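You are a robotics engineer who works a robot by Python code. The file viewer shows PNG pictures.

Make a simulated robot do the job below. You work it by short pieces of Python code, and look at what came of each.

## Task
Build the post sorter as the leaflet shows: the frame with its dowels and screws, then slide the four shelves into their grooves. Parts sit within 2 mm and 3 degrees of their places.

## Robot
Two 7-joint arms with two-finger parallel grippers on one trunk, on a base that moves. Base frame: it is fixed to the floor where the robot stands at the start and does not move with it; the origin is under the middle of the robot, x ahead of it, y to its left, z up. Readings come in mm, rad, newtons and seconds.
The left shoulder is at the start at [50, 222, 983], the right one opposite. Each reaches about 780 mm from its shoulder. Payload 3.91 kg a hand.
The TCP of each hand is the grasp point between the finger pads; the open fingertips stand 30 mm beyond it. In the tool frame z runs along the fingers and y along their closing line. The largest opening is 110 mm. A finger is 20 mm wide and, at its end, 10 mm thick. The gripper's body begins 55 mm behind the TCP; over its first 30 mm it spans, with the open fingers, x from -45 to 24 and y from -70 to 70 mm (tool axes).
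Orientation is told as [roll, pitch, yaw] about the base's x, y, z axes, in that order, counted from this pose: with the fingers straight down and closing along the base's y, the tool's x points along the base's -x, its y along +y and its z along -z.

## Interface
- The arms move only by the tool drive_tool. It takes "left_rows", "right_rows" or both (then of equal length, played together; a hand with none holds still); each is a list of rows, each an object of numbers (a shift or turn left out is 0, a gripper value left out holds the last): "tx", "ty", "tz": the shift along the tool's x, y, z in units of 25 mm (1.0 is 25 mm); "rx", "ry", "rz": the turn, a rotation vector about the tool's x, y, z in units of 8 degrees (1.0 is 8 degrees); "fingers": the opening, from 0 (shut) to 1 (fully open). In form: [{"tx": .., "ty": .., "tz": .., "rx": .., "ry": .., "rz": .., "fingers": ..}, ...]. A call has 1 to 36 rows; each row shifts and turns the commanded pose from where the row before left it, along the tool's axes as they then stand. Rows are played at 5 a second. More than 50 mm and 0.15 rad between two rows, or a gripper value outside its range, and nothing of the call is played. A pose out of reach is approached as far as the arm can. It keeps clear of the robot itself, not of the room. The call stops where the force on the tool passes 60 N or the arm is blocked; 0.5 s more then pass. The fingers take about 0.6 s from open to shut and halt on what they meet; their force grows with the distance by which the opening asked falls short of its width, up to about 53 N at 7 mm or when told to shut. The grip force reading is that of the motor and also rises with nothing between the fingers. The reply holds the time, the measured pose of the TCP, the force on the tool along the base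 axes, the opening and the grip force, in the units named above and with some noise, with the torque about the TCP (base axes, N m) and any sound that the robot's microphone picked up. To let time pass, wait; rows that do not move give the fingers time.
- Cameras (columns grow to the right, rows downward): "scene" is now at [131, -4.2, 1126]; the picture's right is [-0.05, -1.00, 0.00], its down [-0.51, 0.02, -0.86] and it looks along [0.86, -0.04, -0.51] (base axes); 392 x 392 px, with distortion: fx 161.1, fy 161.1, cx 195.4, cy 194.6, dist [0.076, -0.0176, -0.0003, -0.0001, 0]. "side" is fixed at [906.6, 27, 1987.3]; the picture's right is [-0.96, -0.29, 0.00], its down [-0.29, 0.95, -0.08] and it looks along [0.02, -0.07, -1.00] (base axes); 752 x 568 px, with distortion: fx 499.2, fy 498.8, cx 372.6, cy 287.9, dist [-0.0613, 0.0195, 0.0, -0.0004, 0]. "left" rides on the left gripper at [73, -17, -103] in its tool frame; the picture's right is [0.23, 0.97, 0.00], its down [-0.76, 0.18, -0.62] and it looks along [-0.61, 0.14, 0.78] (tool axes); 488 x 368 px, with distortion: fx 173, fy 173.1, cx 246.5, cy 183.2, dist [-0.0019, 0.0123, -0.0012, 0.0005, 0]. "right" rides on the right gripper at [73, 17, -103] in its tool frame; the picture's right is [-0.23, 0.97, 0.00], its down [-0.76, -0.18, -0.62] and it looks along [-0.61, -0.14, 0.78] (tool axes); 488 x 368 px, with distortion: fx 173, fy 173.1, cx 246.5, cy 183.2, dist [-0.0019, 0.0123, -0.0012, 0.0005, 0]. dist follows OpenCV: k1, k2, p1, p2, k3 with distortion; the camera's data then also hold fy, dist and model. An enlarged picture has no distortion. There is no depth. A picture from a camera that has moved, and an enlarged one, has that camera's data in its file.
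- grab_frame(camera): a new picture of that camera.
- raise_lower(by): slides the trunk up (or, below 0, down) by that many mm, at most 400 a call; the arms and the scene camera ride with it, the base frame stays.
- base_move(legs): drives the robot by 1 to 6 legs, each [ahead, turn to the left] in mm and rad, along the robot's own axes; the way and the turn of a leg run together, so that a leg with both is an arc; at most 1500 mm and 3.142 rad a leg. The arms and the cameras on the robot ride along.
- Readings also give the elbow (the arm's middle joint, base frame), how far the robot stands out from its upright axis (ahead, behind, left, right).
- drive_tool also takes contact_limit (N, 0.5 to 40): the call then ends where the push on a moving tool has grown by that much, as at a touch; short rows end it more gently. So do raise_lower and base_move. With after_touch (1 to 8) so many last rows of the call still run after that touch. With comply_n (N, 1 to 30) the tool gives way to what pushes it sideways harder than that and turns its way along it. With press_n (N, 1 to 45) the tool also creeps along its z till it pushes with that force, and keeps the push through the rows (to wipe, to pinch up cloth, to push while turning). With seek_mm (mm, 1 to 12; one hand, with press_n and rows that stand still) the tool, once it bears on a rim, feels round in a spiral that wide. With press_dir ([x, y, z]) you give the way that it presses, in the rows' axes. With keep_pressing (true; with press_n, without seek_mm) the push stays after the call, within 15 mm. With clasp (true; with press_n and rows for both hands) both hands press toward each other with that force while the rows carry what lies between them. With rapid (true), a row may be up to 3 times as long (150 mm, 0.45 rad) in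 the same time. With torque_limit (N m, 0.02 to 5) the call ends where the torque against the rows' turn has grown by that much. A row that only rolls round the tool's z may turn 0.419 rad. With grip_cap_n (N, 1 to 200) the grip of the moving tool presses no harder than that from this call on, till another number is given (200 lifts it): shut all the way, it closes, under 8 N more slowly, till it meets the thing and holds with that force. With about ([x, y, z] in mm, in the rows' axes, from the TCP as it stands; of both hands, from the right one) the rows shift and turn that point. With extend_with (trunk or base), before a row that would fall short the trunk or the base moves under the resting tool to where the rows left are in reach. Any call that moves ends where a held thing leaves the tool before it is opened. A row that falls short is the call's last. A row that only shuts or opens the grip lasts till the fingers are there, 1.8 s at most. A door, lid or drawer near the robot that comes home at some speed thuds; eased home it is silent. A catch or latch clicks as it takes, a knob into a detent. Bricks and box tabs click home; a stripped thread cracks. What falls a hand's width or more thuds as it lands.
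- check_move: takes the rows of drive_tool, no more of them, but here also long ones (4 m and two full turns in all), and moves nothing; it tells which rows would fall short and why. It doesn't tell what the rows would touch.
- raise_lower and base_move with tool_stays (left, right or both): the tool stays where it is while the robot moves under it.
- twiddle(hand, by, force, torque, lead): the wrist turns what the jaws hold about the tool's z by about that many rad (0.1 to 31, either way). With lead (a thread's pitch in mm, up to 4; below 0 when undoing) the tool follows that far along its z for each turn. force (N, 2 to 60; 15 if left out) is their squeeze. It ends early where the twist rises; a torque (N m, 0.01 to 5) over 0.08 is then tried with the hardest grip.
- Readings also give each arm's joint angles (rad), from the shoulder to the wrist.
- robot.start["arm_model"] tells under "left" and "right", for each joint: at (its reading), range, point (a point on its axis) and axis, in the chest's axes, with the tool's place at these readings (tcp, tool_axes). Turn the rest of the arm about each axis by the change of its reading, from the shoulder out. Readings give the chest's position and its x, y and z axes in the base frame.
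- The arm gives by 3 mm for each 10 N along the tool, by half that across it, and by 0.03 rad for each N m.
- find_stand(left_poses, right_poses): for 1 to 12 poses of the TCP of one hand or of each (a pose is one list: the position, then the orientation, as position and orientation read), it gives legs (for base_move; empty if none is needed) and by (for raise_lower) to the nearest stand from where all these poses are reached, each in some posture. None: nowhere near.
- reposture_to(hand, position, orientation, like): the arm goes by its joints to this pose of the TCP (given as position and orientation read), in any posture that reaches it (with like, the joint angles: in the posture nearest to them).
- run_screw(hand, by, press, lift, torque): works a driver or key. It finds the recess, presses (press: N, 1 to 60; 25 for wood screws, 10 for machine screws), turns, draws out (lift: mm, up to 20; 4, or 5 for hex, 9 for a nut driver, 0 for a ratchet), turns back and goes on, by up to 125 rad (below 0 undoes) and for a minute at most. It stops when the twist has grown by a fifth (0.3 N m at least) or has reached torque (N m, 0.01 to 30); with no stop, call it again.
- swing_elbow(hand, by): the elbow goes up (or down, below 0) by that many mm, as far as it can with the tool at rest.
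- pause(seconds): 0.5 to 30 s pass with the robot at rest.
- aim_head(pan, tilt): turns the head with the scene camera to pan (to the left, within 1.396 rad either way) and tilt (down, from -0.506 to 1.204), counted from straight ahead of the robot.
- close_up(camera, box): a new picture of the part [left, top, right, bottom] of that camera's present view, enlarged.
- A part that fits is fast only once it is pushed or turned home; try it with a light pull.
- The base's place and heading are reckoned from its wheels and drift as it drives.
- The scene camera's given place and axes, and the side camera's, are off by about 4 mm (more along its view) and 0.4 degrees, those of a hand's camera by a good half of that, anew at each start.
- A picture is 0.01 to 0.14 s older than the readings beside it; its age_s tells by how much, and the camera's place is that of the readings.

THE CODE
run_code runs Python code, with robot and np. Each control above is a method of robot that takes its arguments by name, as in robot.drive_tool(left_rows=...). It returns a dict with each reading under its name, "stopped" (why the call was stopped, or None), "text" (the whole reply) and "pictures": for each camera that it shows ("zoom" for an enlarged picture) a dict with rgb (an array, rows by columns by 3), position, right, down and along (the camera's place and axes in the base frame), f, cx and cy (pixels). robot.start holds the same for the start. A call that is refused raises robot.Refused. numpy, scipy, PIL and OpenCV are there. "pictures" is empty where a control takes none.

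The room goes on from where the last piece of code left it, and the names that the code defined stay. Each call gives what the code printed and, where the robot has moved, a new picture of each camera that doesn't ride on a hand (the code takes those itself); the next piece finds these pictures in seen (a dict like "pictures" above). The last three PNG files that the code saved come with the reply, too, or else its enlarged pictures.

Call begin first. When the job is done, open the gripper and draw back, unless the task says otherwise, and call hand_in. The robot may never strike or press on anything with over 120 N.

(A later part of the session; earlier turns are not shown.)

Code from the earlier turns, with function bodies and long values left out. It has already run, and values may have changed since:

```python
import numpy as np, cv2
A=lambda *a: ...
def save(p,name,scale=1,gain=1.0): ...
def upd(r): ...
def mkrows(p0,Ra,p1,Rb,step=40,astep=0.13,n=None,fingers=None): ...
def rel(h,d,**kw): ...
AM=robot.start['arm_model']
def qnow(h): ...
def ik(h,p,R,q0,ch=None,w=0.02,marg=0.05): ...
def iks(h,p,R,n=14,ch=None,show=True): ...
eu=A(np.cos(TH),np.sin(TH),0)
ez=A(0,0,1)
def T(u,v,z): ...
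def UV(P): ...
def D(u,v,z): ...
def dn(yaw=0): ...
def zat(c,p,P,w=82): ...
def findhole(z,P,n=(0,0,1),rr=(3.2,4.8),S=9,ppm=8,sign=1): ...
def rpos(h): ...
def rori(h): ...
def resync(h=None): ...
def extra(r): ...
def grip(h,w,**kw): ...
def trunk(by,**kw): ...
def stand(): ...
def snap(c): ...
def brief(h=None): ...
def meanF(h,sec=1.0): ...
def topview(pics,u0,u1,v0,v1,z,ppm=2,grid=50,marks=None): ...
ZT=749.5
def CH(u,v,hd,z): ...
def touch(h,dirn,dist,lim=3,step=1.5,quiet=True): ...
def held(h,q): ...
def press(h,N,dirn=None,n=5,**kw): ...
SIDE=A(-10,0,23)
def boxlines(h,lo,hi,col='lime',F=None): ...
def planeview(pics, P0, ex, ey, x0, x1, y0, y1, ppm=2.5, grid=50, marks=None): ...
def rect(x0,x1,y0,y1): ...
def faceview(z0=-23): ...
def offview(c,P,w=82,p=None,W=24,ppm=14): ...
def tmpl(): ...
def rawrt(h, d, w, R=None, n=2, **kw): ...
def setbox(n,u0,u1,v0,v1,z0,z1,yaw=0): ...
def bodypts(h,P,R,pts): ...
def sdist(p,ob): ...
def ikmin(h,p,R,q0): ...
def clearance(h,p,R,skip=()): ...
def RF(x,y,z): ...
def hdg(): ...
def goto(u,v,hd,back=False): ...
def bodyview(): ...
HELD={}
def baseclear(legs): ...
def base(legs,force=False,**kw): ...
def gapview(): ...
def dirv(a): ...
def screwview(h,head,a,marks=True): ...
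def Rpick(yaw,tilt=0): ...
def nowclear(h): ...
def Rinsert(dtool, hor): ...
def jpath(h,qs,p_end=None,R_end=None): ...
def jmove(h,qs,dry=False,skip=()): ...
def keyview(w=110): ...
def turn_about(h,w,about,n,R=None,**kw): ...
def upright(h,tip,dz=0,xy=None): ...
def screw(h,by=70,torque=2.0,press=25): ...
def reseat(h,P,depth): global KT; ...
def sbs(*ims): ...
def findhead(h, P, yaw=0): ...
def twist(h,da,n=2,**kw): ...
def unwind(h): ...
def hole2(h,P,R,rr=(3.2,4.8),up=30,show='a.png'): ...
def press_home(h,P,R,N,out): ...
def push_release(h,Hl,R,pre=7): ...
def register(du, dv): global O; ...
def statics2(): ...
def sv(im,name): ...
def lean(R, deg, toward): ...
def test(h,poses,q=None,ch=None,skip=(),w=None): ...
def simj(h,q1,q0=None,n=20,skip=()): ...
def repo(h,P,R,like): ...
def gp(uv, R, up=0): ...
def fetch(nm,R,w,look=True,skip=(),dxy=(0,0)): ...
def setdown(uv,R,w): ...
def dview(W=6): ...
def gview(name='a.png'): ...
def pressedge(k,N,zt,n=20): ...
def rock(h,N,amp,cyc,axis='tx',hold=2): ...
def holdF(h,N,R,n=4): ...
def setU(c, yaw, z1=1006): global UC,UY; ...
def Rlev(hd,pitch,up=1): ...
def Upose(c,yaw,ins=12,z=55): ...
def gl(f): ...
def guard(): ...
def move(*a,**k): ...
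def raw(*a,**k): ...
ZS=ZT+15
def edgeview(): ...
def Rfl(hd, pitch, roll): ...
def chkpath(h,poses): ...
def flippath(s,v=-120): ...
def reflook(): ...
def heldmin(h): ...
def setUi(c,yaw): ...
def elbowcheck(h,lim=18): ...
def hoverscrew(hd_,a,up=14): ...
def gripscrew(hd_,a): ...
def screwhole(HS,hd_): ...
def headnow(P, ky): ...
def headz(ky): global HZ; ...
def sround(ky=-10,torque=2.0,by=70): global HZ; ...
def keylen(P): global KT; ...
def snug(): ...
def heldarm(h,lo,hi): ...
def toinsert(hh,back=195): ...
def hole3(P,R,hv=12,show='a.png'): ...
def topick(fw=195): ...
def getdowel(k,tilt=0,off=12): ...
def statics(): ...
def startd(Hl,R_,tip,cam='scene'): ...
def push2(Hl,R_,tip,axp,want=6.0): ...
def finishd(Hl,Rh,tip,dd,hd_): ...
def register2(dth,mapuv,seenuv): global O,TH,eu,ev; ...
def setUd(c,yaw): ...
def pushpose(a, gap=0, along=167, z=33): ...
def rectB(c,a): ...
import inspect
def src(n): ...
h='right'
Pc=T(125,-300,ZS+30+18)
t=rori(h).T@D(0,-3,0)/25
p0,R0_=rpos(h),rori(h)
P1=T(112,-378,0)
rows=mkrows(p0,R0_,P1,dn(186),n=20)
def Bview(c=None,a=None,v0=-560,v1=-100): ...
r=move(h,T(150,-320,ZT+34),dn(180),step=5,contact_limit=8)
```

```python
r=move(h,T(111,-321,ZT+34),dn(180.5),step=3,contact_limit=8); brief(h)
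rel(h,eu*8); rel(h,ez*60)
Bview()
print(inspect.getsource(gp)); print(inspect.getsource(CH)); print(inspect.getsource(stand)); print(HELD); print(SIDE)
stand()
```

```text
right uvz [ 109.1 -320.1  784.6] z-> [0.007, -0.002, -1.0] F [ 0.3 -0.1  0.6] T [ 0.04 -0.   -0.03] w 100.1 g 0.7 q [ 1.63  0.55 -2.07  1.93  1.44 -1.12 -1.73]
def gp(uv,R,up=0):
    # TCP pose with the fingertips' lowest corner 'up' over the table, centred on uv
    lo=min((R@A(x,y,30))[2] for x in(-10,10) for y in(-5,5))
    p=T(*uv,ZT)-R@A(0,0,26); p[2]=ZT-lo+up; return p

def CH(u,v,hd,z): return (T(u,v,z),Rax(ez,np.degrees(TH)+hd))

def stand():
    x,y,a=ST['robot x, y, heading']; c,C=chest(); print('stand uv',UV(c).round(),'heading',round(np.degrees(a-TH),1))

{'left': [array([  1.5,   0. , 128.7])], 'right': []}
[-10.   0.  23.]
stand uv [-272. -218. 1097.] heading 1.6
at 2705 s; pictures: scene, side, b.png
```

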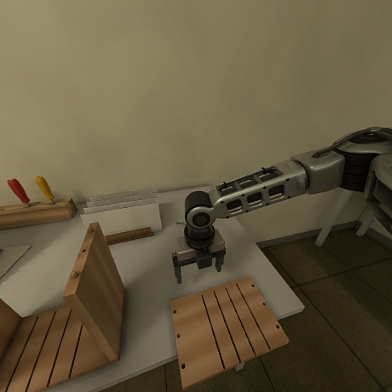

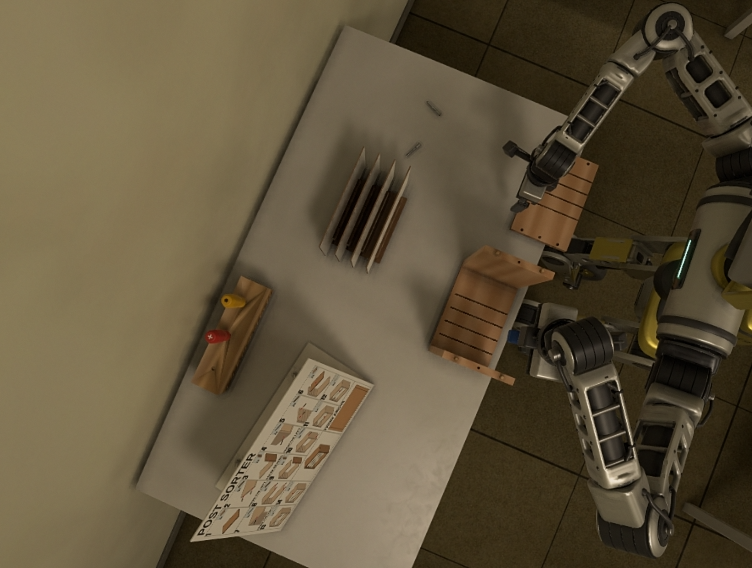

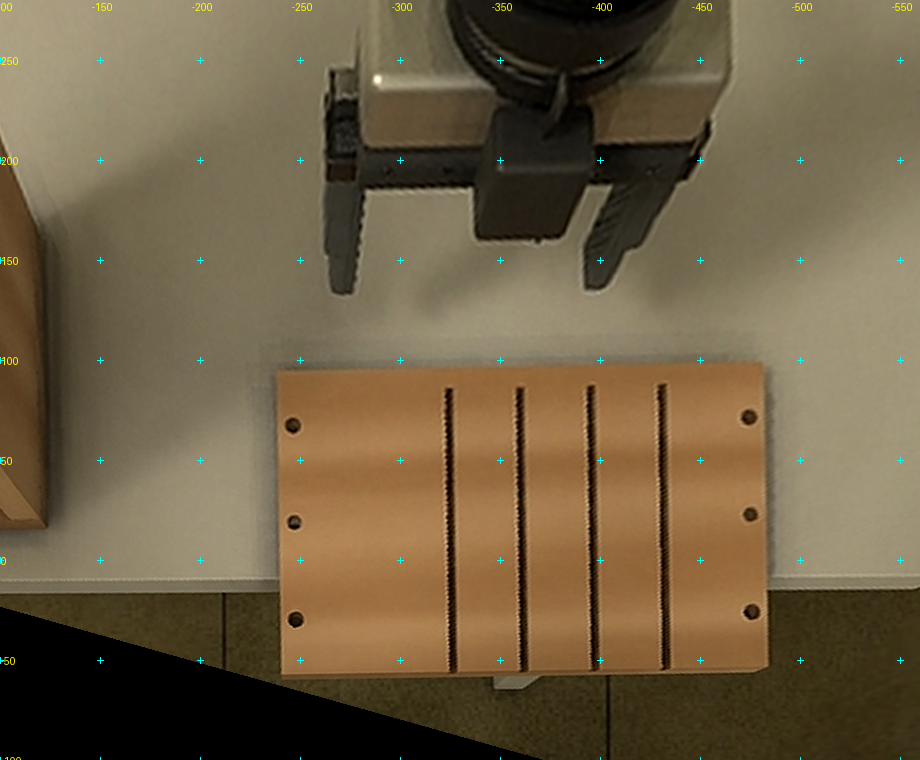

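```python
print(np.array(AM[h]['range']).round(2))
setUd((103,9),-90)
Ppick=T(-33,-361,757); Pplace=T(41,9,1022)
for st in [(-554,50,0,1063),(-554,-40,0,1063),(-520,0,0,1097)]:
    ch=CH(*st); print('--',st)
    print('pick'); a=iks(h,Ppick,Rfl(0,0,90),ch=ch)
    print('place'); b=iks(h,Pplace,Rfl(0,0,-90),ch=ch)
```

```text
[[-1.15  2.97]
 [-0.4   2.57]
 [-2.57  2.57]
 [ 0.03  2.51]
 [-2.86  2.86]
 [-2.01  2.01]
 [-3.    3.  ]]
-- (-554, 50, 0, 1063)
pick
q [ 0.1   1.   -0.61  1.5  -1.59 -0.53  1.05] margin 1.02 elbow [   4. -418.  894.]
q [ 0.57  1.15 -1.34  1.5  -1.33 -0.81  1.1 ] margin 1.02 elbow [  46. -445.  949.]
q [-0.08  0.6  -0.01  1.5   0.39  0.15 -1.36] margin 1.00 elbow [ -18. -338.  817.]
q [ 0.71  1.16 -1.53  1.5   1.85  0.87 -2.02] margin 0.98 elbow [  57. -447.  960.]
q [-0.08  0.53  0.06  1.5  -0.14  0.15 -0.9 ] margin 0.94 elbow [ -16. -323.  807.]
q [-0.08  0.48  0.12  1.5  -0.55  0.17 -0.55] margin 0.88 elbow [ -13. -309.  799.]
q [-0.07  0.45  0.15  1.5   2.45 -0.18  2.72] margin 0.29 elbow [ -12. -304.  796.]
q [ 1.2  -0.16  2.21  1.5   0.39 -1.6   2.46] margin 0.24 elbow [ 281. -182.  944.]
place
q [ 0.73  0.05 -0.69  1.78 -0.52 -1.11  2.36] margin 0.45 elbow [ 216. -206.  852.]
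q [ 1.93  0.27 -2.14  1.78  0.17 -1.36 -2.62] margin 0.38 elbow [ 272. -275. 1156.]
q [ 0.77  0.09 -0.74  1.78  2.64  1.14 -0.73] margin 0.22 elbow [ 221. -219.  860.]
-- (-554, -40, 0, 1063)
pick
q [ 0.02  0.74 -0.46  1.65 -1.39 -0.46  0.55] margin 0.86 elbow [ -14. -457.  838.]
q [ 0.38  0.99 -1.08  1.65 -1.2  -0.8   0.71] margin 0.86 elbow [  33. -509.  902.]
q [ 0.87  1.04 -1.74  1.65 -1.05 -1.04  0.85] margin 0.83 elbow [  82. -523.  951.]
q [-0.09  0.31  0.03  1.65  0.14  0.01 -1.4 ] margin 0.71 elbow [ -26. -351.  779.]
q [-0.09  0.3   0.04  1.65 -0.81  0.02 -0.46] margin 0.70 elbow [ -25. -347.  778.]
q [-0.09  0.3   0.04  1.65  2.42 -0.02  2.6 ] margin 0.40 elbow [ -26. -348.  778.]
q [ 1.38 -0.28  2.49  1.65  0.34 -1.64  2.22] margin 0.07 elbow [ 283. -234.  991.]
q [-0.08  0.18  0.15  1.65  1.57 -0.14 -2.95] margin 0.05 elbow [ -18. -315.  770.]
place
q [ 1.88 -0.   -2.07  1.54  0.28 -1.4  -2.67] margin 0.33 elbow [ 280. -285. 1145.]
q [ 0.9  -0.09 -0.91  1.54  2.53  1.21 -0.57] margin 0.31 elbow [ 237. -255.  889.]
q [ 0.89 -0.1  -0.9   1.54 -0.61 -1.21  2.56] margin 0.30 elbow [ 236. -253.  888.]
q [ 1.93 -0.04 -2.13  1.54 -2.81  1.38  0.53] margin 0.05 elbow [ 277. -276. 1158.]
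-- (-520, 0, 0, 1097)
pick
q [-0.12  0.77 -0.39  1.57 -1.76 -0.48  0.94] margin 0.94 elbow [  -4. -425.  878.]
q [ 0.14  1.   -0.87  1.57 -1.46 -0.76  0.92] margin 0.94 elbow [  34. -471.  926.]
q [-0.19  0.47 -0.01  1.57  0.52  0.2  -1.63] margin 0.87 elbow [ -17. -353.  832.]
q [ 0.31  1.05 -1.13  1.57  1.77  0.87 -2.2 ] margin 0.81 elbow [  53. -482.  944.]
q [-0.19  0.39  0.07  1.57  0.04  0.18 -1.21] margin 0.79 elbow [ -15. -334.  823.]
q [-0.18  0.31  0.15  1.57 -0.47  0.2  -0.78] margin 0.71 elbow [ -11. -313.  815.]
q [-0.17  0.25  0.21  1.57  2.37 -0.23  2.61] margin 0.39 elbow [  -7. -297.  810.]
q [ 1.15 -0.26  2.32  1.57  0.48 -1.68  2.37] margin 0.15 elbow [ 301. -206.  965.]
place
q [ 1.85  0.11 -2.13  1.77  0.18 -1.53 -2.59] margin 0.42 elbow [ 318. -285. 1170.]
q [ 0.71  0.02 -0.88  1.77  2.48  1.21 -0.62] margin 0.39 elbow [ 237. -248.  879.]
q [ 0.67 -0.02 -0.83  1.77 -0.69 -1.17  2.47] margin 0.38 elbow [ 229. -236.  872.]
q [ 2.01 -0.01 -2.3   1.77 -2.81  1.48  0.75] margin 0.05 elbow [ 309. -251. 1211.]
at 2705 s; pictures: none, as the robot has not moved
```

```python
SB=((30,-361),91); statics()
for st in [(-554,50,0,1063),(-570,120,0,1063)]:
  ch=CH(*st)
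  q0,e,ea,_=ik(h,Ppick,Rfl(0,0,90),A(0.3,1.05,-0.95,1.5,-1.45,-0.65,1.05),ch)
  for mids in ([45,0,-45,-90],[135,180,225,270]):
    print('--',st,mids)
    test(h,[(Ppick,Rfl(0,0,90)),(T(-60,-300,960),Rfl(0,0,90))]+[(T(-60,-300,960),Rfl(0,0,a)) for a in mids]+[(T(-20,-250,1060),Rfl(0,0,-90)),(T(41,9,1060),Rfl(0,0,-90)),(Pplace,Rfl(0,0,-90))],q=q0,ch=ch,skip=('sideB',))
```

```text
-- (-554, 50, 0, 1063) [45, 0, -45, -90]
[ -33. -361.  757.] q [ 0.32  1.1  -0.97  1.5  -1.44 -0.69  1.07] err 0.0 marg 1.02 sw 456 elb [-447. -431.  925.] {}
[ -60. -300.  960.] q [ 0.39  1.48 -0.74  2.2  -0.54 -0.74  0.34] err 0.0 marg 0.32 sw 302 elb [-475. -467. 1030.] {}
[ -60. -300.  960.] q [ 0.11  1.42 -0.43  2.2  -0.51 -0.71  1.04] err 0.0 marg 0.32 sw 302 elb [-480. -465. 1014.] {}
[ -60. -300.  960.] q [-0.13  1.11 -0.02  2.2  -0.25 -0.58  1.32] err 0.0 marg 0.32 sw 302 elb [-501. -439.  929.] {}
[ -60. -300.  960.] q [-0.06  0.6   0.21  2.2   0.32 -0.6   1.13] err 0.0 marg 0.32 sw 302 elb [-498. -343.  819.] {}
[ -60. -300.  960.] q [ 0.01  0.36  0.31  2.2   0.5  -0.7   1.53] err 0.0 marg 0.32 sw 302 elb [-481. -284.  787.] {}
[ -20. -250. 1060.] q [ 0.44  0.37  0.1   2.19  0.28 -1.06  1.72] err 0.0 marg 0.32 sw 304 elb [-368. -281.  820.] {}
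[  41.    9. 1060.] q [ 0.82  0.03 -0.66  1.79 -0.45 -1.18  2.29] err 0.0 marg 0.35 sw 399 elb [-276. -168.  871.] {('finger', 'w_bot'): 0}
[  41.    9. 1022.] q [ 0.72  0.03 -0.67  1.78 -0.53 -1.09  2.33] err 0.0 marg 0.43 sw 401 elb [-296. -169.  849.] {}
-- (-554, 50, 0, 1063) [135, 180, 225, 270]
[ -33. -361.  757.] q [ 0.32  1.1  -0.97  1.5  -1.44 -0.69  1.07] err 0.0 marg 1.02 sw 456 elb [-447. -431.  925.] {}
[ -60. -300.  960.] q [ 0.39  1.48 -0.74  2.2  -0.54 -0.74  0.34] err 0.0 marg 0.32 sw 302 elb [-475. -467. 1030.] {}
[ -60. -300.  960.] q [ 0.38  1.48 -0.73  2.2  -0.54 -0.74 -0.45] err 0.0 marg 0.32 sw 302 elb [-475. -467. 1030.] {}
[ -60. -300.  960.] q [ 0.4   1.48 -0.75  2.2  -0.54 -0.74 -1.23] err 0.0 marg 0.32 sw 302 elb [-474. -467. 1031.] {}
[ -60. -300.  960.] q [ 0.59  1.49 -0.96  2.2  -0.55 -0.75 -1.98] err 0.0 marg 0.32 sw 302 elb [-472. -468. 1037.] {}
[ -60. -300.  960.] q [ 0.95  1.5  -1.32  2.2  -0.56 -0.77 -2.73] err 0.0 marg 0.27 sw 302 elb [-469. -468. 1044.] {}
[ -20. -250. 1060.] q [ 2.06  1.29 -2.13  2.19 -0.06 -0.87 -2.95] err 0.0 marg 0.05 sw 304 elb [-411. -453. 1100.] {}
[  41.    9. 1060.] q [ 2.03  0.28 -2.12  1.79  0.26 -1.32 -2.66] err 0.0 marg 0.12 sw 399 elb [-238. -237. 1182.] {('finger', 'w_bot'): 0}
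[  41.    9. 1022.] q [ 1.92  0.28 -2.12  1.78  0.16 -1.37 -2.64] err 0.0 marg 0.36 sw 401 elb [-227. -237. 1152.] {}
-- (-570, 120, 0, 1063) [45, 0, -45, -90]
[ -33. -361.  757.] q [ 0.51  1.14 -1.18  1.25 -1.64 -0.69  1.44] err 0.0 marg 1.21 sw 499 elb [-444. -364.  943.] {}
[ -60. -300.  960.] q [ 0.43  1.58 -0.8   2.   -0.75 -0.56  0.68] err 0.0 marg 0.51 sw 350 elb [-502. -400. 1058.] {}
[ -60. -300.  960.] q [ 0.39  1.58 -0.76  2.   -0.75 -0.56  1.46] err 0.0 marg 0.51 sw 350 elb [-502. -400. 1058.] {}
[ -60. -300.  960.] q [ 0.43  1.58 -0.8   2.   -0.75 -0.56  2.25] err 0.0 marg 0.51 sw 350 elb [-502. -400. 1058.] {}
[ -60. -300.  960.] q [-0.26  1.22  0.14  2.   -0.31 -0.36  2.3 ] err 0.0 marg 0.23 sw 350 elb [-527. -383.  962.] {}
[ -60. -300.  960.] q [ 0.04  0.51  0.42  2.    0.8  -0.63  1.37] err 0.0 marg 0.51 sw 350 elb [-491. -254.  808.] {}
[ -20. -250. 1060.] q [ 0.44  0.47  0.24  2.03  0.52 -0.96  1.58] err 0.0 marg 0.48 sw 343 elb [-390. -243.  834.] {}
[  41.    9. 1060.] q [ 0.75  0.11 -0.48  1.84 -0.31 -1.07  2.14] err 0.0 marg 0.45 sw 387 elb [-305. -127.  858.] {('finger', 'w_bot'): 0}
[  41.    9. 1022.] q [ 0.65  0.11 -0.47  1.83 -0.38 -0.98  2.17] err 0.0 marg 0.51 sw 389 elb [-326. -126.  838.] {}
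-- (-570, 120, 0, 1063) [135, 180, 225, 270]
[ -33. -361.  757.] q [ 0.51  1.14 -1.18  1.25 -1.64 -0.69  1.44] err 0.0 marg 1.21 sw 499 elb [-444. -364.  943.] {}
[ -60. -300.  960.] q [ 0.43  1.58 -0.8   2.   -0.75 -0.56  0.68] err 0.0 marg 0.51 sw 350 elb [-502. -400. 1058.] {}
[ -60. -300.  960.] q [ 0.38  1.58 -0.75  2.   -0.75 -0.56 -0.11] err 0.0 marg 0.51 sw 350 elb [-502. -400. 1058.] {}
[ -60. -300.  960.] q [ 0.36  1.58 -0.73  2.   -0.75 -0.56 -0.89] err 0.0 marg 0.51 sw 350 elb [-502. -400. 1058.] {}
[ -60. -300.  960.] q [ 0.34  1.58 -0.71  2.   -0.75 -0.56 -1.68] err 0.0 marg 0.51 sw 350 elb [-502. -400. 1059.] {}
[ -60. -300.  960.] q [-0.47  1.52  0.14  2.   -0.72 -0.52 -2.55] err 0.0 marg 0.46 sw 350 elb [-508. -400. 1043.] {}
[ -20. -250. 1060.] q [-0.41  2.11  0.09  2.03 -0.4  -0.71 -2.28] err 0.0 marg 0.46 sw 343 elb [-441. -357. 1197.] {}
[  41.    9. 1060.] q [-1.1   2.52  1.03  1.93  0.13 -1.12 -2.76] err 27.6 marg 0.05 sw 368 elb [-291. -263. 1167.] {('finger', 'w_bot'): 0}
[  41.    9. 1022.] q [-1.1   2.52  0.93  1.95  0.05 -1.12 -2.65] err 38.6 marg 0.05 sw 362 elb [-291. -264. 1166.] {}
at 2705 s; pictures: none, as the robot has not moved
```

```python
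move(h,T(110,-330,900),dn(170))
test(h,[(T(60,-400,1000),dn(130))])
move(h,T(60,-400,1000),dn(130))
base([[-150,0],[-150,0]]); stand()
goto(-570,120,0)
brief()
```

```text
[  60. -400. 1000.] q [ 2.    0.98 -1.71  2.24  1.89 -1.6  -1.  ] err 0.0 marg 0.28 sw 292 elb [ -43. -669. 1177.] {}
stand uv [-571. -225. 1102.] heading 1.5
stand uv [-582.  116. 1104.] heading 0.4
left uvz [-242.7  364.4 1157.9] z-> [0.004, 0.003, -1.0] F [ 0.3 -1.   0.1] T [ 0.    0.   -0.02] w 20.9 g 49.2 q [ 2.65  0.93 -2.05  1.87  2.26 -1.8   1.04]
right uvz [-251.5  -74.6  998.5] z-> [0.001, 0.003, -1.0] F [ 0.8  0.3 -0.5] T [ 0.01 -0.01  0.02] w 100.1 g 0.1 q [ 2.15  0.96 -1.89  2.24  1.93 -1.5  -1.03]
at 2722 s; pictures: scene, side
```

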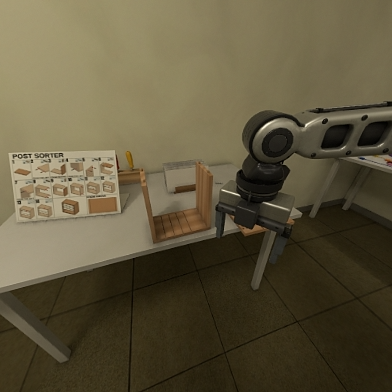

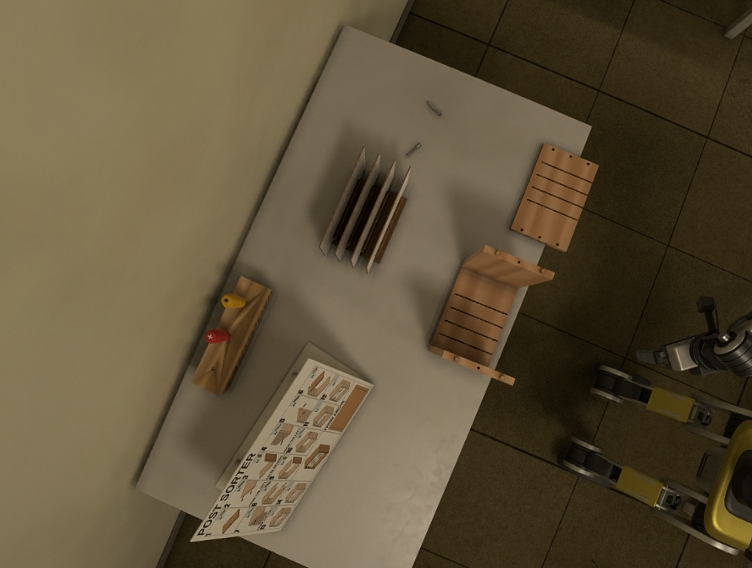

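```python
trunk(-40); stand()
seq=[(T(-230,-150,960),dn(100)),(T(-170,-250,920),Rfl(0,45,90)),(T(-130,-330,880),Rfl(0,0,90))]
test(h,seq)
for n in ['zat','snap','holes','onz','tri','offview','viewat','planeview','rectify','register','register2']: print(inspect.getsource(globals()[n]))
```

```text
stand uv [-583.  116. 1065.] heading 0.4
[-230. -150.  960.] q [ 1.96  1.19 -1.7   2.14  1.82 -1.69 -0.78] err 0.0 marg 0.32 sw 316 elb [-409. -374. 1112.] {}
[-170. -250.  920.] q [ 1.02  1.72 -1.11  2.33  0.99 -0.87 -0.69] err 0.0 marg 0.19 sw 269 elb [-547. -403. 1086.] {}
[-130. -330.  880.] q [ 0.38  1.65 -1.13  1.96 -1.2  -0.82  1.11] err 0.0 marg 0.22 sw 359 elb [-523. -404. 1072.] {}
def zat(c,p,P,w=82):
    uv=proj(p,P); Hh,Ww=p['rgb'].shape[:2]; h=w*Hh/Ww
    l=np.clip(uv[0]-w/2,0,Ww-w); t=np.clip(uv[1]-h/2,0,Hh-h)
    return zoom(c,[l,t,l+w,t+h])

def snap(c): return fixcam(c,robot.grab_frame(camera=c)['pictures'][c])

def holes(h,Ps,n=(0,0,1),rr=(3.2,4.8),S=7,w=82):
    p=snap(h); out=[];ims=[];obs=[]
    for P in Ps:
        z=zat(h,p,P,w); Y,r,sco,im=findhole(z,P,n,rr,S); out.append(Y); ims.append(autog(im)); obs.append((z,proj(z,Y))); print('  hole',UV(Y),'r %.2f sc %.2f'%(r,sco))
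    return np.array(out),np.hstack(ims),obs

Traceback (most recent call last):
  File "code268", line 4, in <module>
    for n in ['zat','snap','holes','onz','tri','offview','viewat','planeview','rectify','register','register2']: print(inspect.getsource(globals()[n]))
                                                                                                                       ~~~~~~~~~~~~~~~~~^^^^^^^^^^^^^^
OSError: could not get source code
at 2723 s; pictures: scene, side
```

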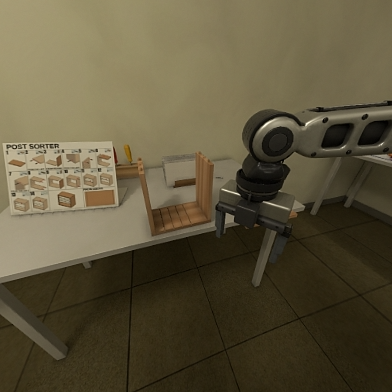

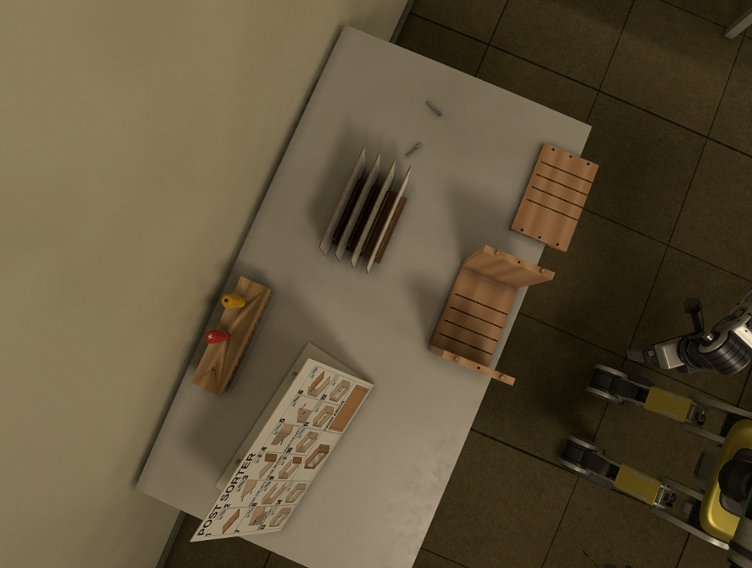

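```python
sd=snap('side')
zL=zat('side',sd,T(140,148,1004.5),125); zR=zat('side',sd,T(140,-77,1004.5),125)
SREF=(zL,zR)
a=topview([zL],40,240,110,190,1004.5,4.5,20); b=topview([zR],40,240,-115,-35,1004.5,4.5,20)
sv(sbs(a,b),'a.png')
Ppre=T(-150,-340,880)
q1,e,ea,_=ik(h,Ppre,Rfl(0,0,90),A(0.4,1.5,-1.1,1.9,-1.2,-0.8,1.1)); print(q1,e)
print(simj(h,q1))
iks(h,Ppre,Rfl(0,0,90))
```

```text
[ 0.28  1.71 -1.1   1.98 -1.25 -0.89  1.19] 0.0009775459940903157
box [-254. -359.  874.] [-91. -73. 962.] {}
{}
q [-0.31  0.4   0.62  1.98 -1.76  0.48  0.78] margin 0.53 elbow [ -93. -218.  803.]
q [-0.03  1.75 -0.84  1.98 -1.23 -0.94  1.22] margin 0.53 elbow [ -37. -397. 1102.]
q [ 0.72  1.7  -1.5   1.98 -1.27 -0.83  1.17] margin 0.53 elbow [ -62. -396. 1079.]
q [-0.61  0.81  0.46  1.98 -0.38 -0.02 -0.29] margin 0.53 elbow [-138. -308.  891.]
q [-0.6   0.8   0.47  1.98  0.59 -0.02 -1.27] margin 0.53 elbow [-138. -305.  888.]
q [-0.26  0.34  0.66  1.98  1.36 -0.56 -2.4 ] margin 0.53 elbow [ -80. -203.  793.]
q [ 0.09  0.    0.94  1.98  1.19 -1.03 -2.6 ] margin 0.40 elbow [  26. -124.  769.]
q [-0.61  0.81  0.46  1.98  2.72  0.02  2.9 ] margin 0.10 elbow [-138. -308.  891.]
q [ 1.9   0.4   2.52  1.98 -0.53 -1.87  1.94] margin 0.05 elbow [ 231. -265. 1138.]
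at 2723 s; pictures: a.png
```

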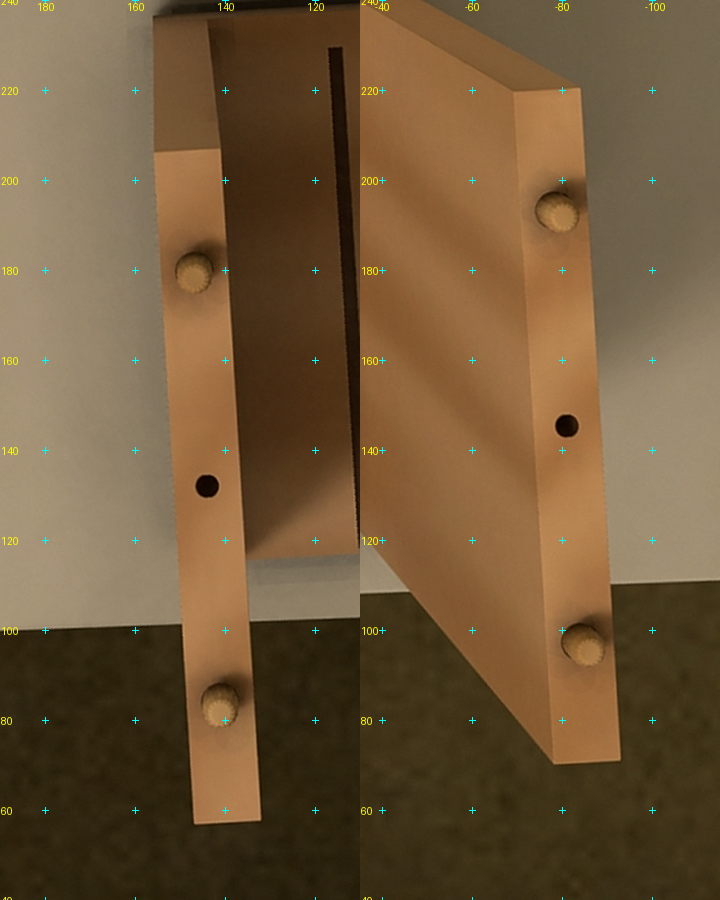

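```python
PL,_,_,_=findhole(zL,T(132,144,1004.5),ez,(2.0,3.0),4); PR,_,_,_=findhole(zR,T(145.5,-81,1004.5),ez,(2.0,3.0),4)
print(UV(PL).round(2),UV(PR).round(2),np.linalg.norm(PL-PR))
q1,e,ea,_=ik(h,Ppre,Rfl(0,0,90),A(0.6,1.6,-1.4,1.9,-1.2,-0.8,1.1))
repo(h,Ppre,Rfl(0,0,90),q1); grip(h,60); brief(h)
p=snap(h); save(p,'a.png',2)
sv(topview([p,zat(h,p,T(20,-361,ZS),200)],-100,150,-520,-200,ZS,3,50),'b.png')
```

```text
[ 132.07  144.03 1004.5 ] [ 145.43  -80.91 1004.5 ] 225.33597707103345
None [] [ 0.44  1.71 -1.25  1.99 -1.25 -0.86  1.18]
right uvz [-148.3 -340.7  878.3] z-> [1.0, -0.001, -0.003] F [-0.4  0.8 -0.8] T [ 0.   -0.01 -0.02] w 60.3 g 0.0 q [ 0.44  1.71 -1.25  1.99 -1.25 -0.86  1.18]
at 2728 s; pictures: scene, side, a.png, b.png
```

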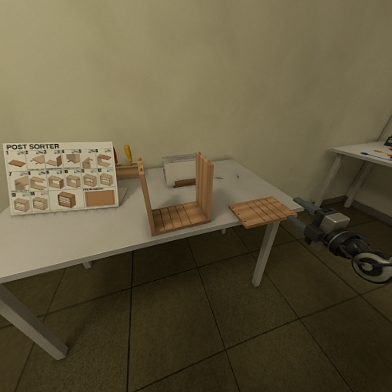

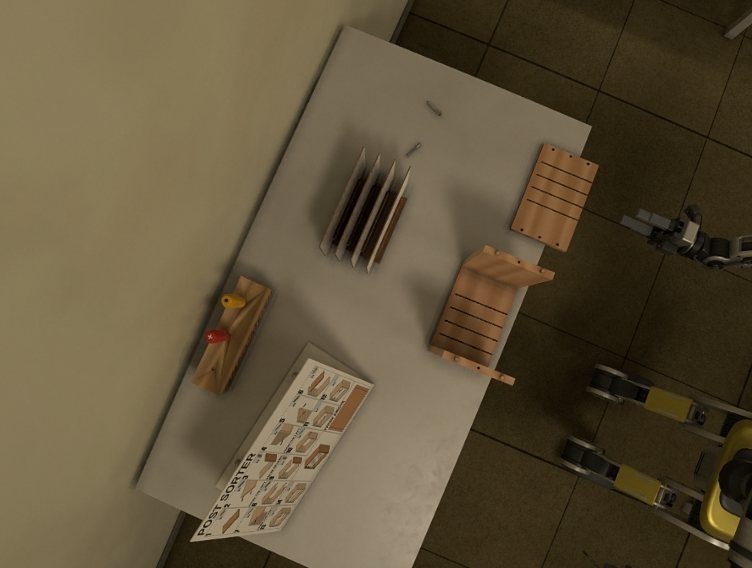

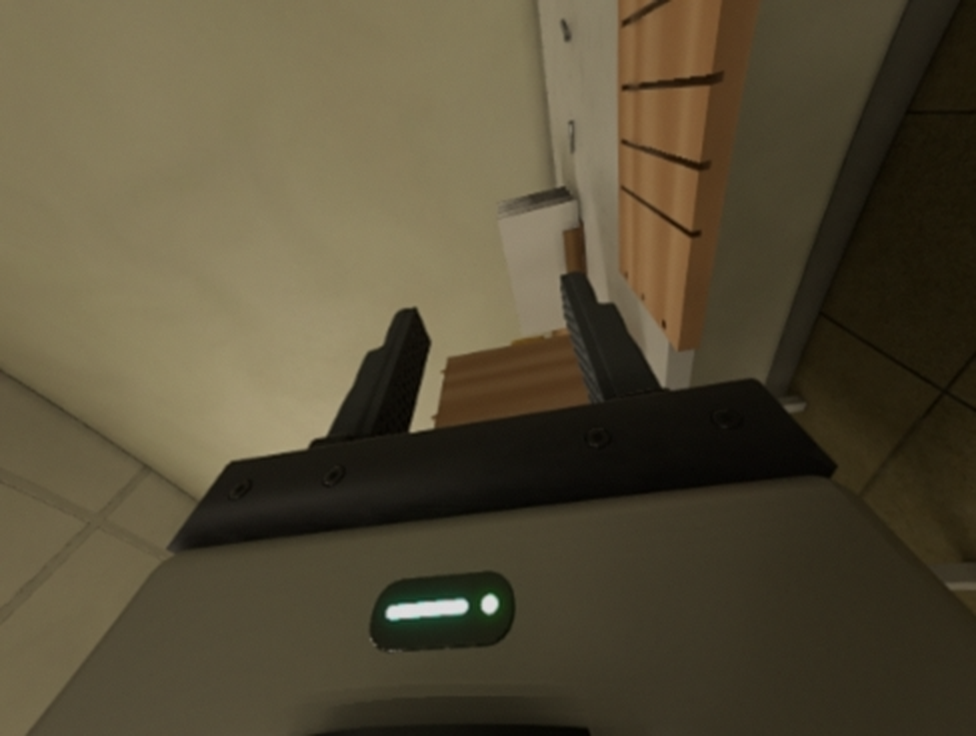

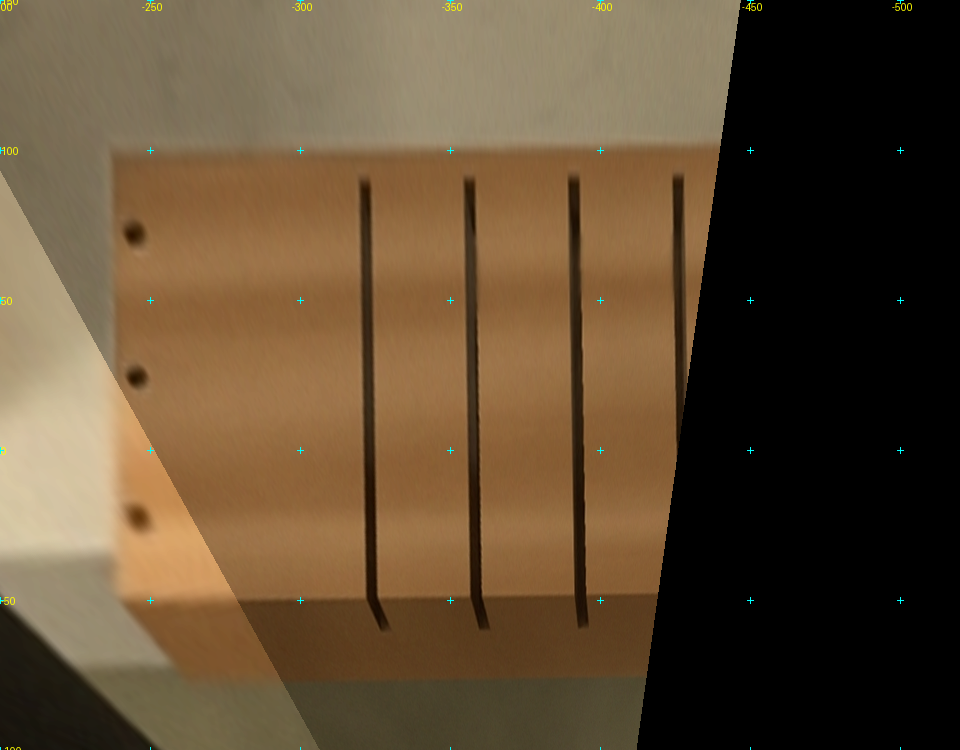

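```python
Rg=Rfl(0.9,0,90); Bf=T(-49,-358.7,757)
test(h,[(Bf-dirv(0.9)*55,Rg),(Bf+dirv(0.9)*12,Rg)],skip=('sideB',))
grip(h,40)
move(h,Bf-dirv(0.9)*55+ez*60,Rg,skip=('sideB',))
move(h,Bf-dirv(0.9)*50,Rg,skip=('sideB',)); brief(h)
p=snap(h); z=zat(h,p,Bf,150)
sv(planeview([p,z],Bf,-dirv(90.9),ez,-70,70,-40,40,6,10),'a.png'); save(p,'b.png',2)
```

```text
[-104. -360.  757.] q [ 0.28  1.28 -1.09  1.45 -1.58 -0.82  1.38] err 0.0 marg 0.77 sw 464 elb [-491. -386.  967.] {}
[ -37. -359.  757.] q [ 0.52  1.12 -1.18  1.23 -1.65 -0.68  1.46] err 0.0 marg 1.20 sw 501 elb [-449. -366.  941.] {}
right uvz [-100.4 -357.1  757.2] z-> [1.0, 0.015, 0.003] F [-0.2 -0.5  0.3] T [0.02 0.01 0.01] w 40.2 g 0.0 q [ 0.35  1.28 -1.17  1.45 -1.56 -0.83  1.38]
at 2730 s; pictures: scene, side, a.png, b.png
```

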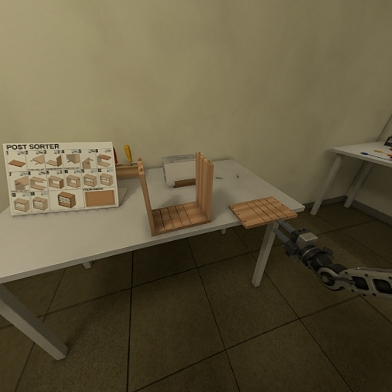

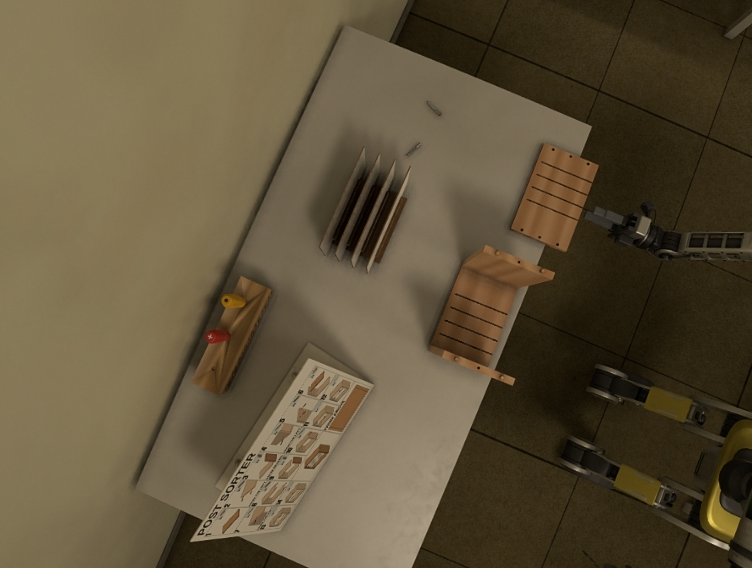

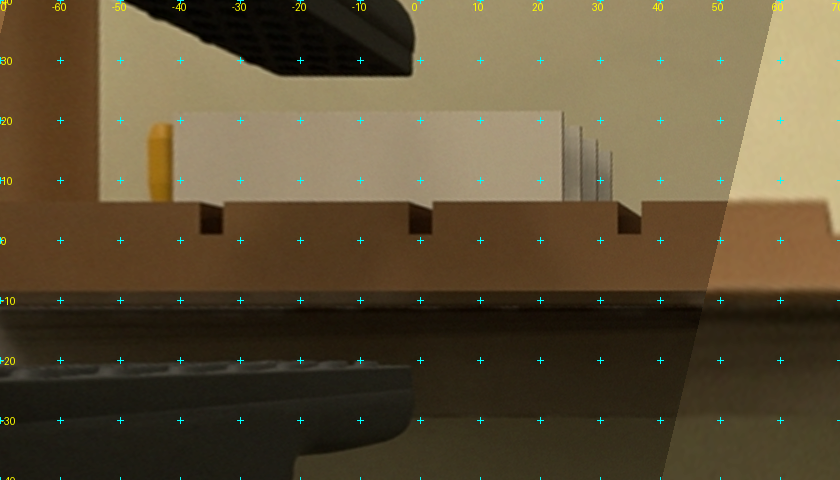

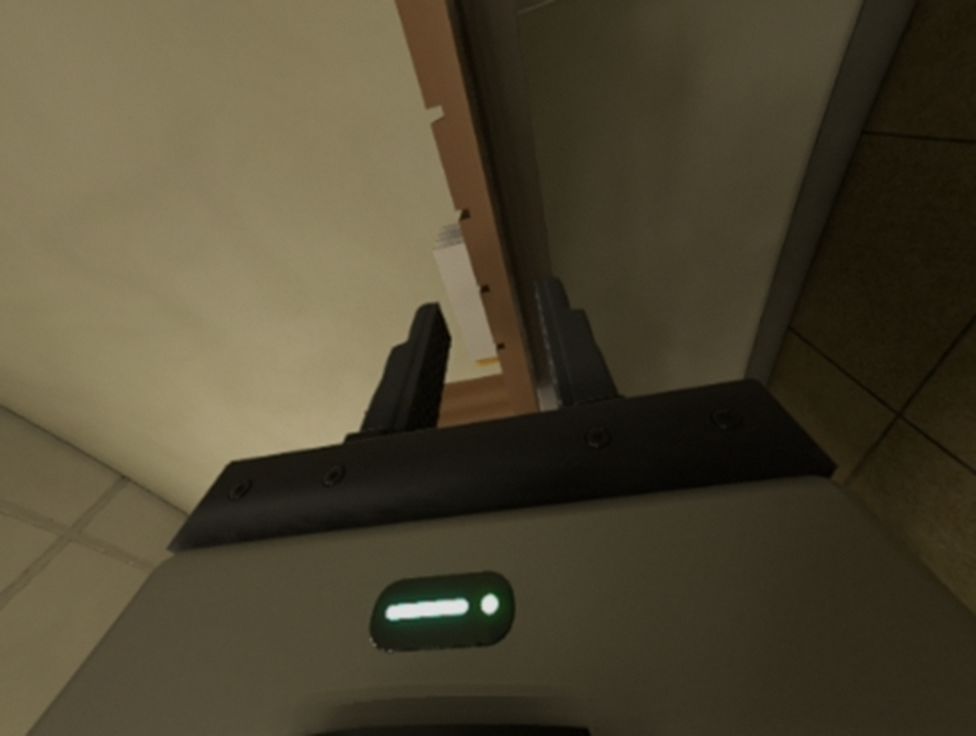

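```python
grip(h,30)
r=move(h,Bf+dirv(0.9)*12-ez*0.3,Rg,skip=('sideB','table'),step=4,contact_limit=4); brief(h)
if r['stopped']: raw(h,-dirv(0.9)*3,2)
grip(h,0,grip_cap_n=200); print(meanF(h,0.6)); brief(h)
SB=None; statics()
HELD[h]=[A(x,y,z) for x in(-120,120) for y in(-7.5,7.5) for z in(-12,138)]
rel(h,ez*25,step=4); print(meanF(h,0.8)); brief(h)
p=snap(h); save(p,'b.png',2)
```

```text
right uvz [ -36.9 -359.7  757.9] z-> [1.0, 0.015, 0.003] F [ 0.5 -0.1 -0.5] T [ 0.01 -0.03  0.  ] w 30.0 g 0.0 q [ 0.5   1.12 -1.16  1.23 -1.67 -0.68  1.47]
[-0.95  0.03  0.24]
right uvz [ -37.4 -359.2  757.5] z-> [1.0, 0.015, 0.0] F [-0.8  0.1  0. ] T [-0.07 -0.    0.  ] w 14.9 g 53.2 q [ 0.5   1.12 -1.16  1.23 -1.67 -0.68  1.46]
[-0.26  0.2  -3.7 ]
right uvz [ -36.7 -358.7  784.1] z-> [1.0, 0.015, 0.004] F [-1.  -0.3 -3.3] T [0.02 0.23 0.02] w 14.9 g 52.7 q [ 0.5   1.19 -1.12  1.33 -1.6  -0.64  1.4 ]
at 2739 s; pictures: scene, side, b.png
```

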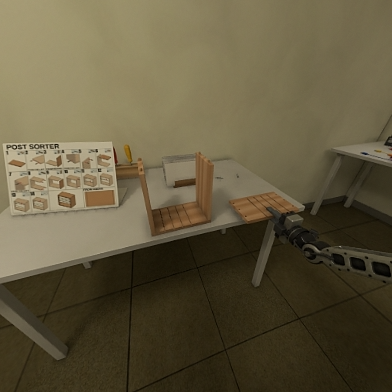

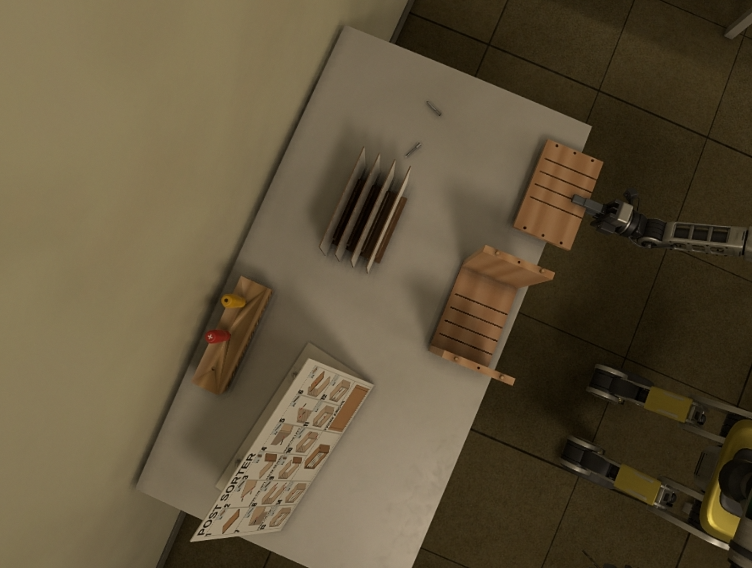

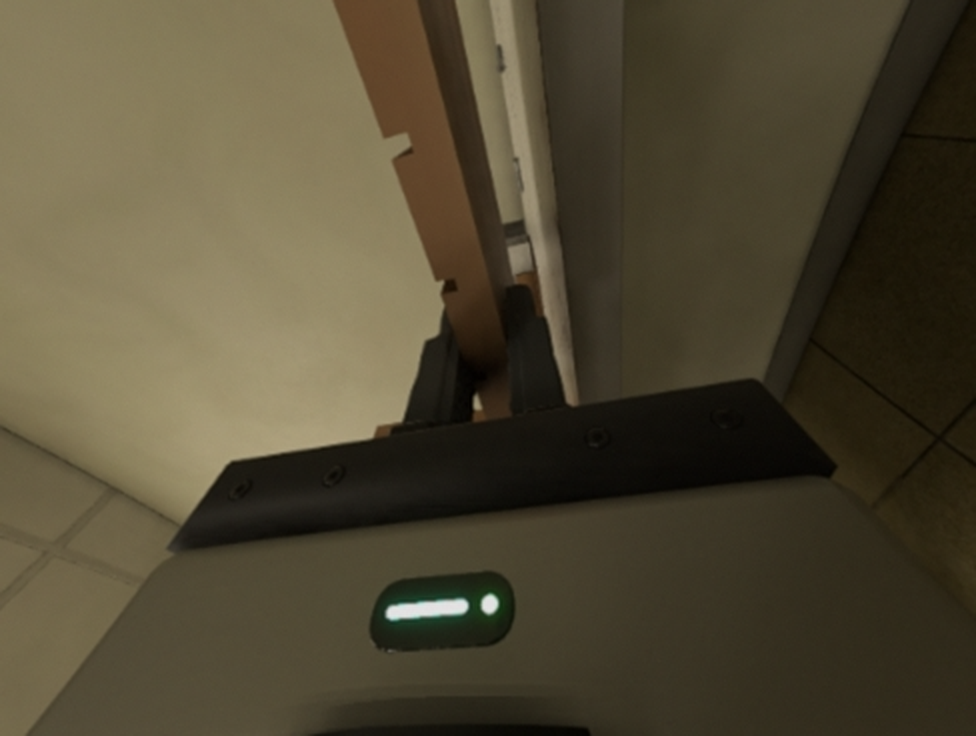

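```python
Pr=T(-37,-330,955)
seq=[(Pr,Rg)]+[(Pr,Rfl(0.9,0,a)) for a in(45,0,-45,-90)]
test(h,seq); 
ok=chkpath(h,seq)
move(h,Pr,Rg,step=20); brief(h)
for a in (45,0):
    move(h,Pr,Rfl(0.9,0,a),astep=0.09); brief(h); elbowcheck(h)
p=snap(h); save(p,'b.png',2)
```

```text
[ -37. -330.  955.] q [ 0.54  1.48 -0.85  1.81 -0.86 -0.41  0.75] err 0.0 marg 0.70 sw 393 elb [-495. -402. 1036.] {}
[ -37. -330.  955.] q [ 0.24  1.44 -0.51  1.81 -0.81 -0.37  1.45] err 0.0 marg 0.70 sw 393 elb [-499. -401. 1023.] {}
[ -37. -330.  955.] q [-0.03  1.15  0.01  1.81 -0.08 -0.22  1.22] err 0.0 marg 0.70 sw 393 elb [-512. -378.  942.] {}
[ -37. -330.  955.] q [ 0.    0.93  0.16  1.81  0.63 -0.29  1.1 ] err 0.0 marg 0.70 sw 393 elb [-508. -347.  888.] {}
[ -37. -330.  955.] q [ 0.14  0.57  0.38  1.81  0.94 -0.57  1.23] err 0.0 marg 0.70 sw 393 elb [-476. -273.  822.] {}
10 every row is in reach
right uvz [ -36.4 -331.9  953.2] z-> [1.0, 0.015, 0.004] F [-0.8 -0.2 -3.5] T [-0.    0.21  0.01] w 14.9 g 53.0 q [ 0.63  1.49 -0.95  1.81 -0.89 -0.42  0.79]
right uvz [ -37.8 -330.5  956.5] z-> [1.0, 0.017, -0.001] F [ 0.1 -1.3 -4.1] T [0.   0.19 0.01] w 14.9 g 52.7 q [ 0.56  1.49 -0.86  1.81 -0.86 -0.41  1.54]
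  elbow [-496. -402. 1038.] clear 262 [ 0.56  1.49 -0.86  1.81 -0.86 -0.41  1.54]
right uvz [ -39.5 -329.7  955.8] z-> [1.0, 0.018, -0.001] F [-0.2 -0.6 -3.3] T [0.01 0.24 0.01] w 14.9 g 52.7 q [ 0.47  1.49 -0.77  1.81 -0.85 -0.4   2.31]
  elbow [-497. -402. 1036.] clear 262 [ 0.47  1.49 -0.77  1.81 -0.85 -0.4   2.31]
at 2746 s; pictures: scene, side, b.png
```

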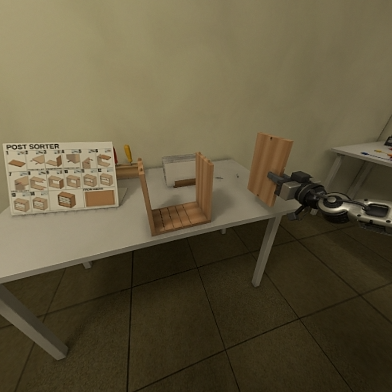

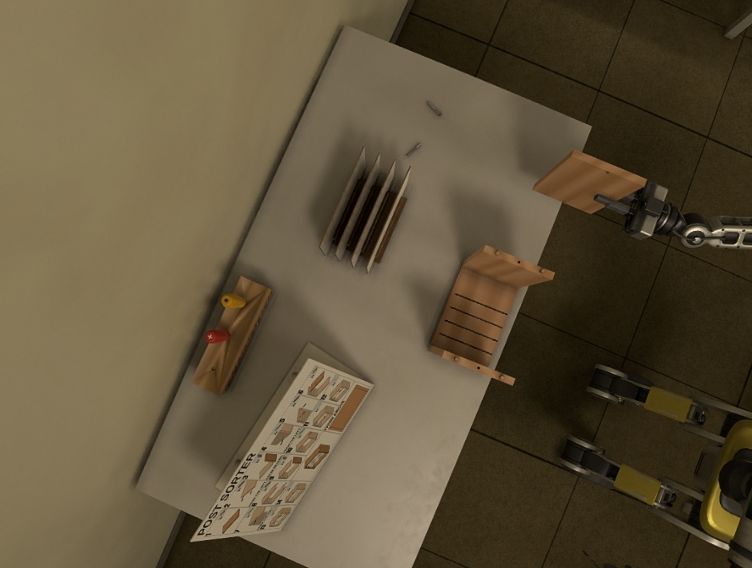

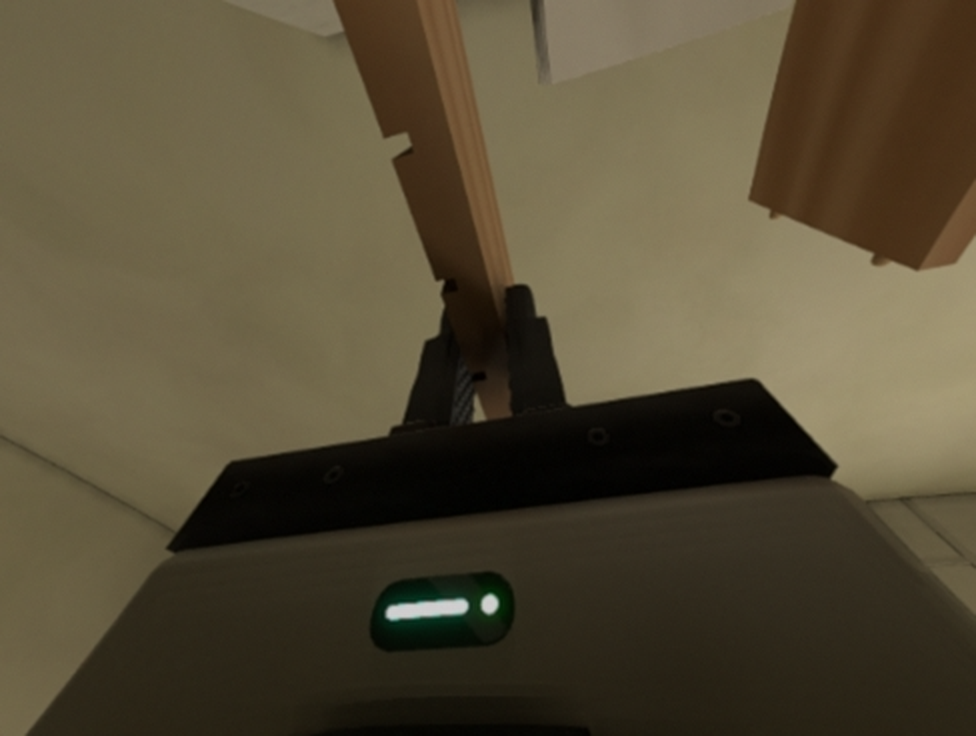

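```python
r=upd(robot.swing_elbow(hand=h,by=-190)); resync(h); print(r['stopped'],extra(r)); brief(h); elbowcheck(h)
if qnow(h)[6]<1.3:
    for a in (-45,-90):
        move(h,Pr,Rfl(0.9,0,a),astep=0.09); brief(h); elbowcheck(h)
p=snap(h); save(p,'b.png',2)
```

```text
None []
right uvz [ -39.2 -329.4  956.3] z-> [1.0, 0.014, -0.001] F [-0.3  0.6 -4.3] T [-0.02  0.26  0.01] w 14.9 g 53.3 q [-0.    0.94  0.15  1.81  0.61 -0.28  0.35]
  elbow [-508. -349.  893.] clear 262 [-0.    0.94  0.15  1.81  0.61 -0.28  0.35]
right uvz [ -36.4 -330.5  954.7] z-> [1.0, 0.016, 0.001] F [-0.1  0.5 -3.8] T [0.04 0.24 0.01] w 14.9 g 53.2 q [ 0.07  0.74  0.27  1.8   0.88 -0.43  0.68]
  elbow [-495. -312.  849.] clear 260 [ 0.07  0.74  0.27  1.8   0.88 -0.43  0.68]
right uvz [ -35.6 -330.4  954.3] z-> [1.0, 0.019, -0.003] F [-0.   0.1 -3.9] T [ 0.01  0.23 -0.01] w 14.9 g 53.0 q [ 0.18  0.5   0.42  1.8   0.95 -0.64  1.14]
  elbow [-466. -256.  813.] clear 259 [ 0.18  0.5   0.42  1.8   0.95 -0.64  1.14]
at 2753 s; pictures: scene, side, b.png
```

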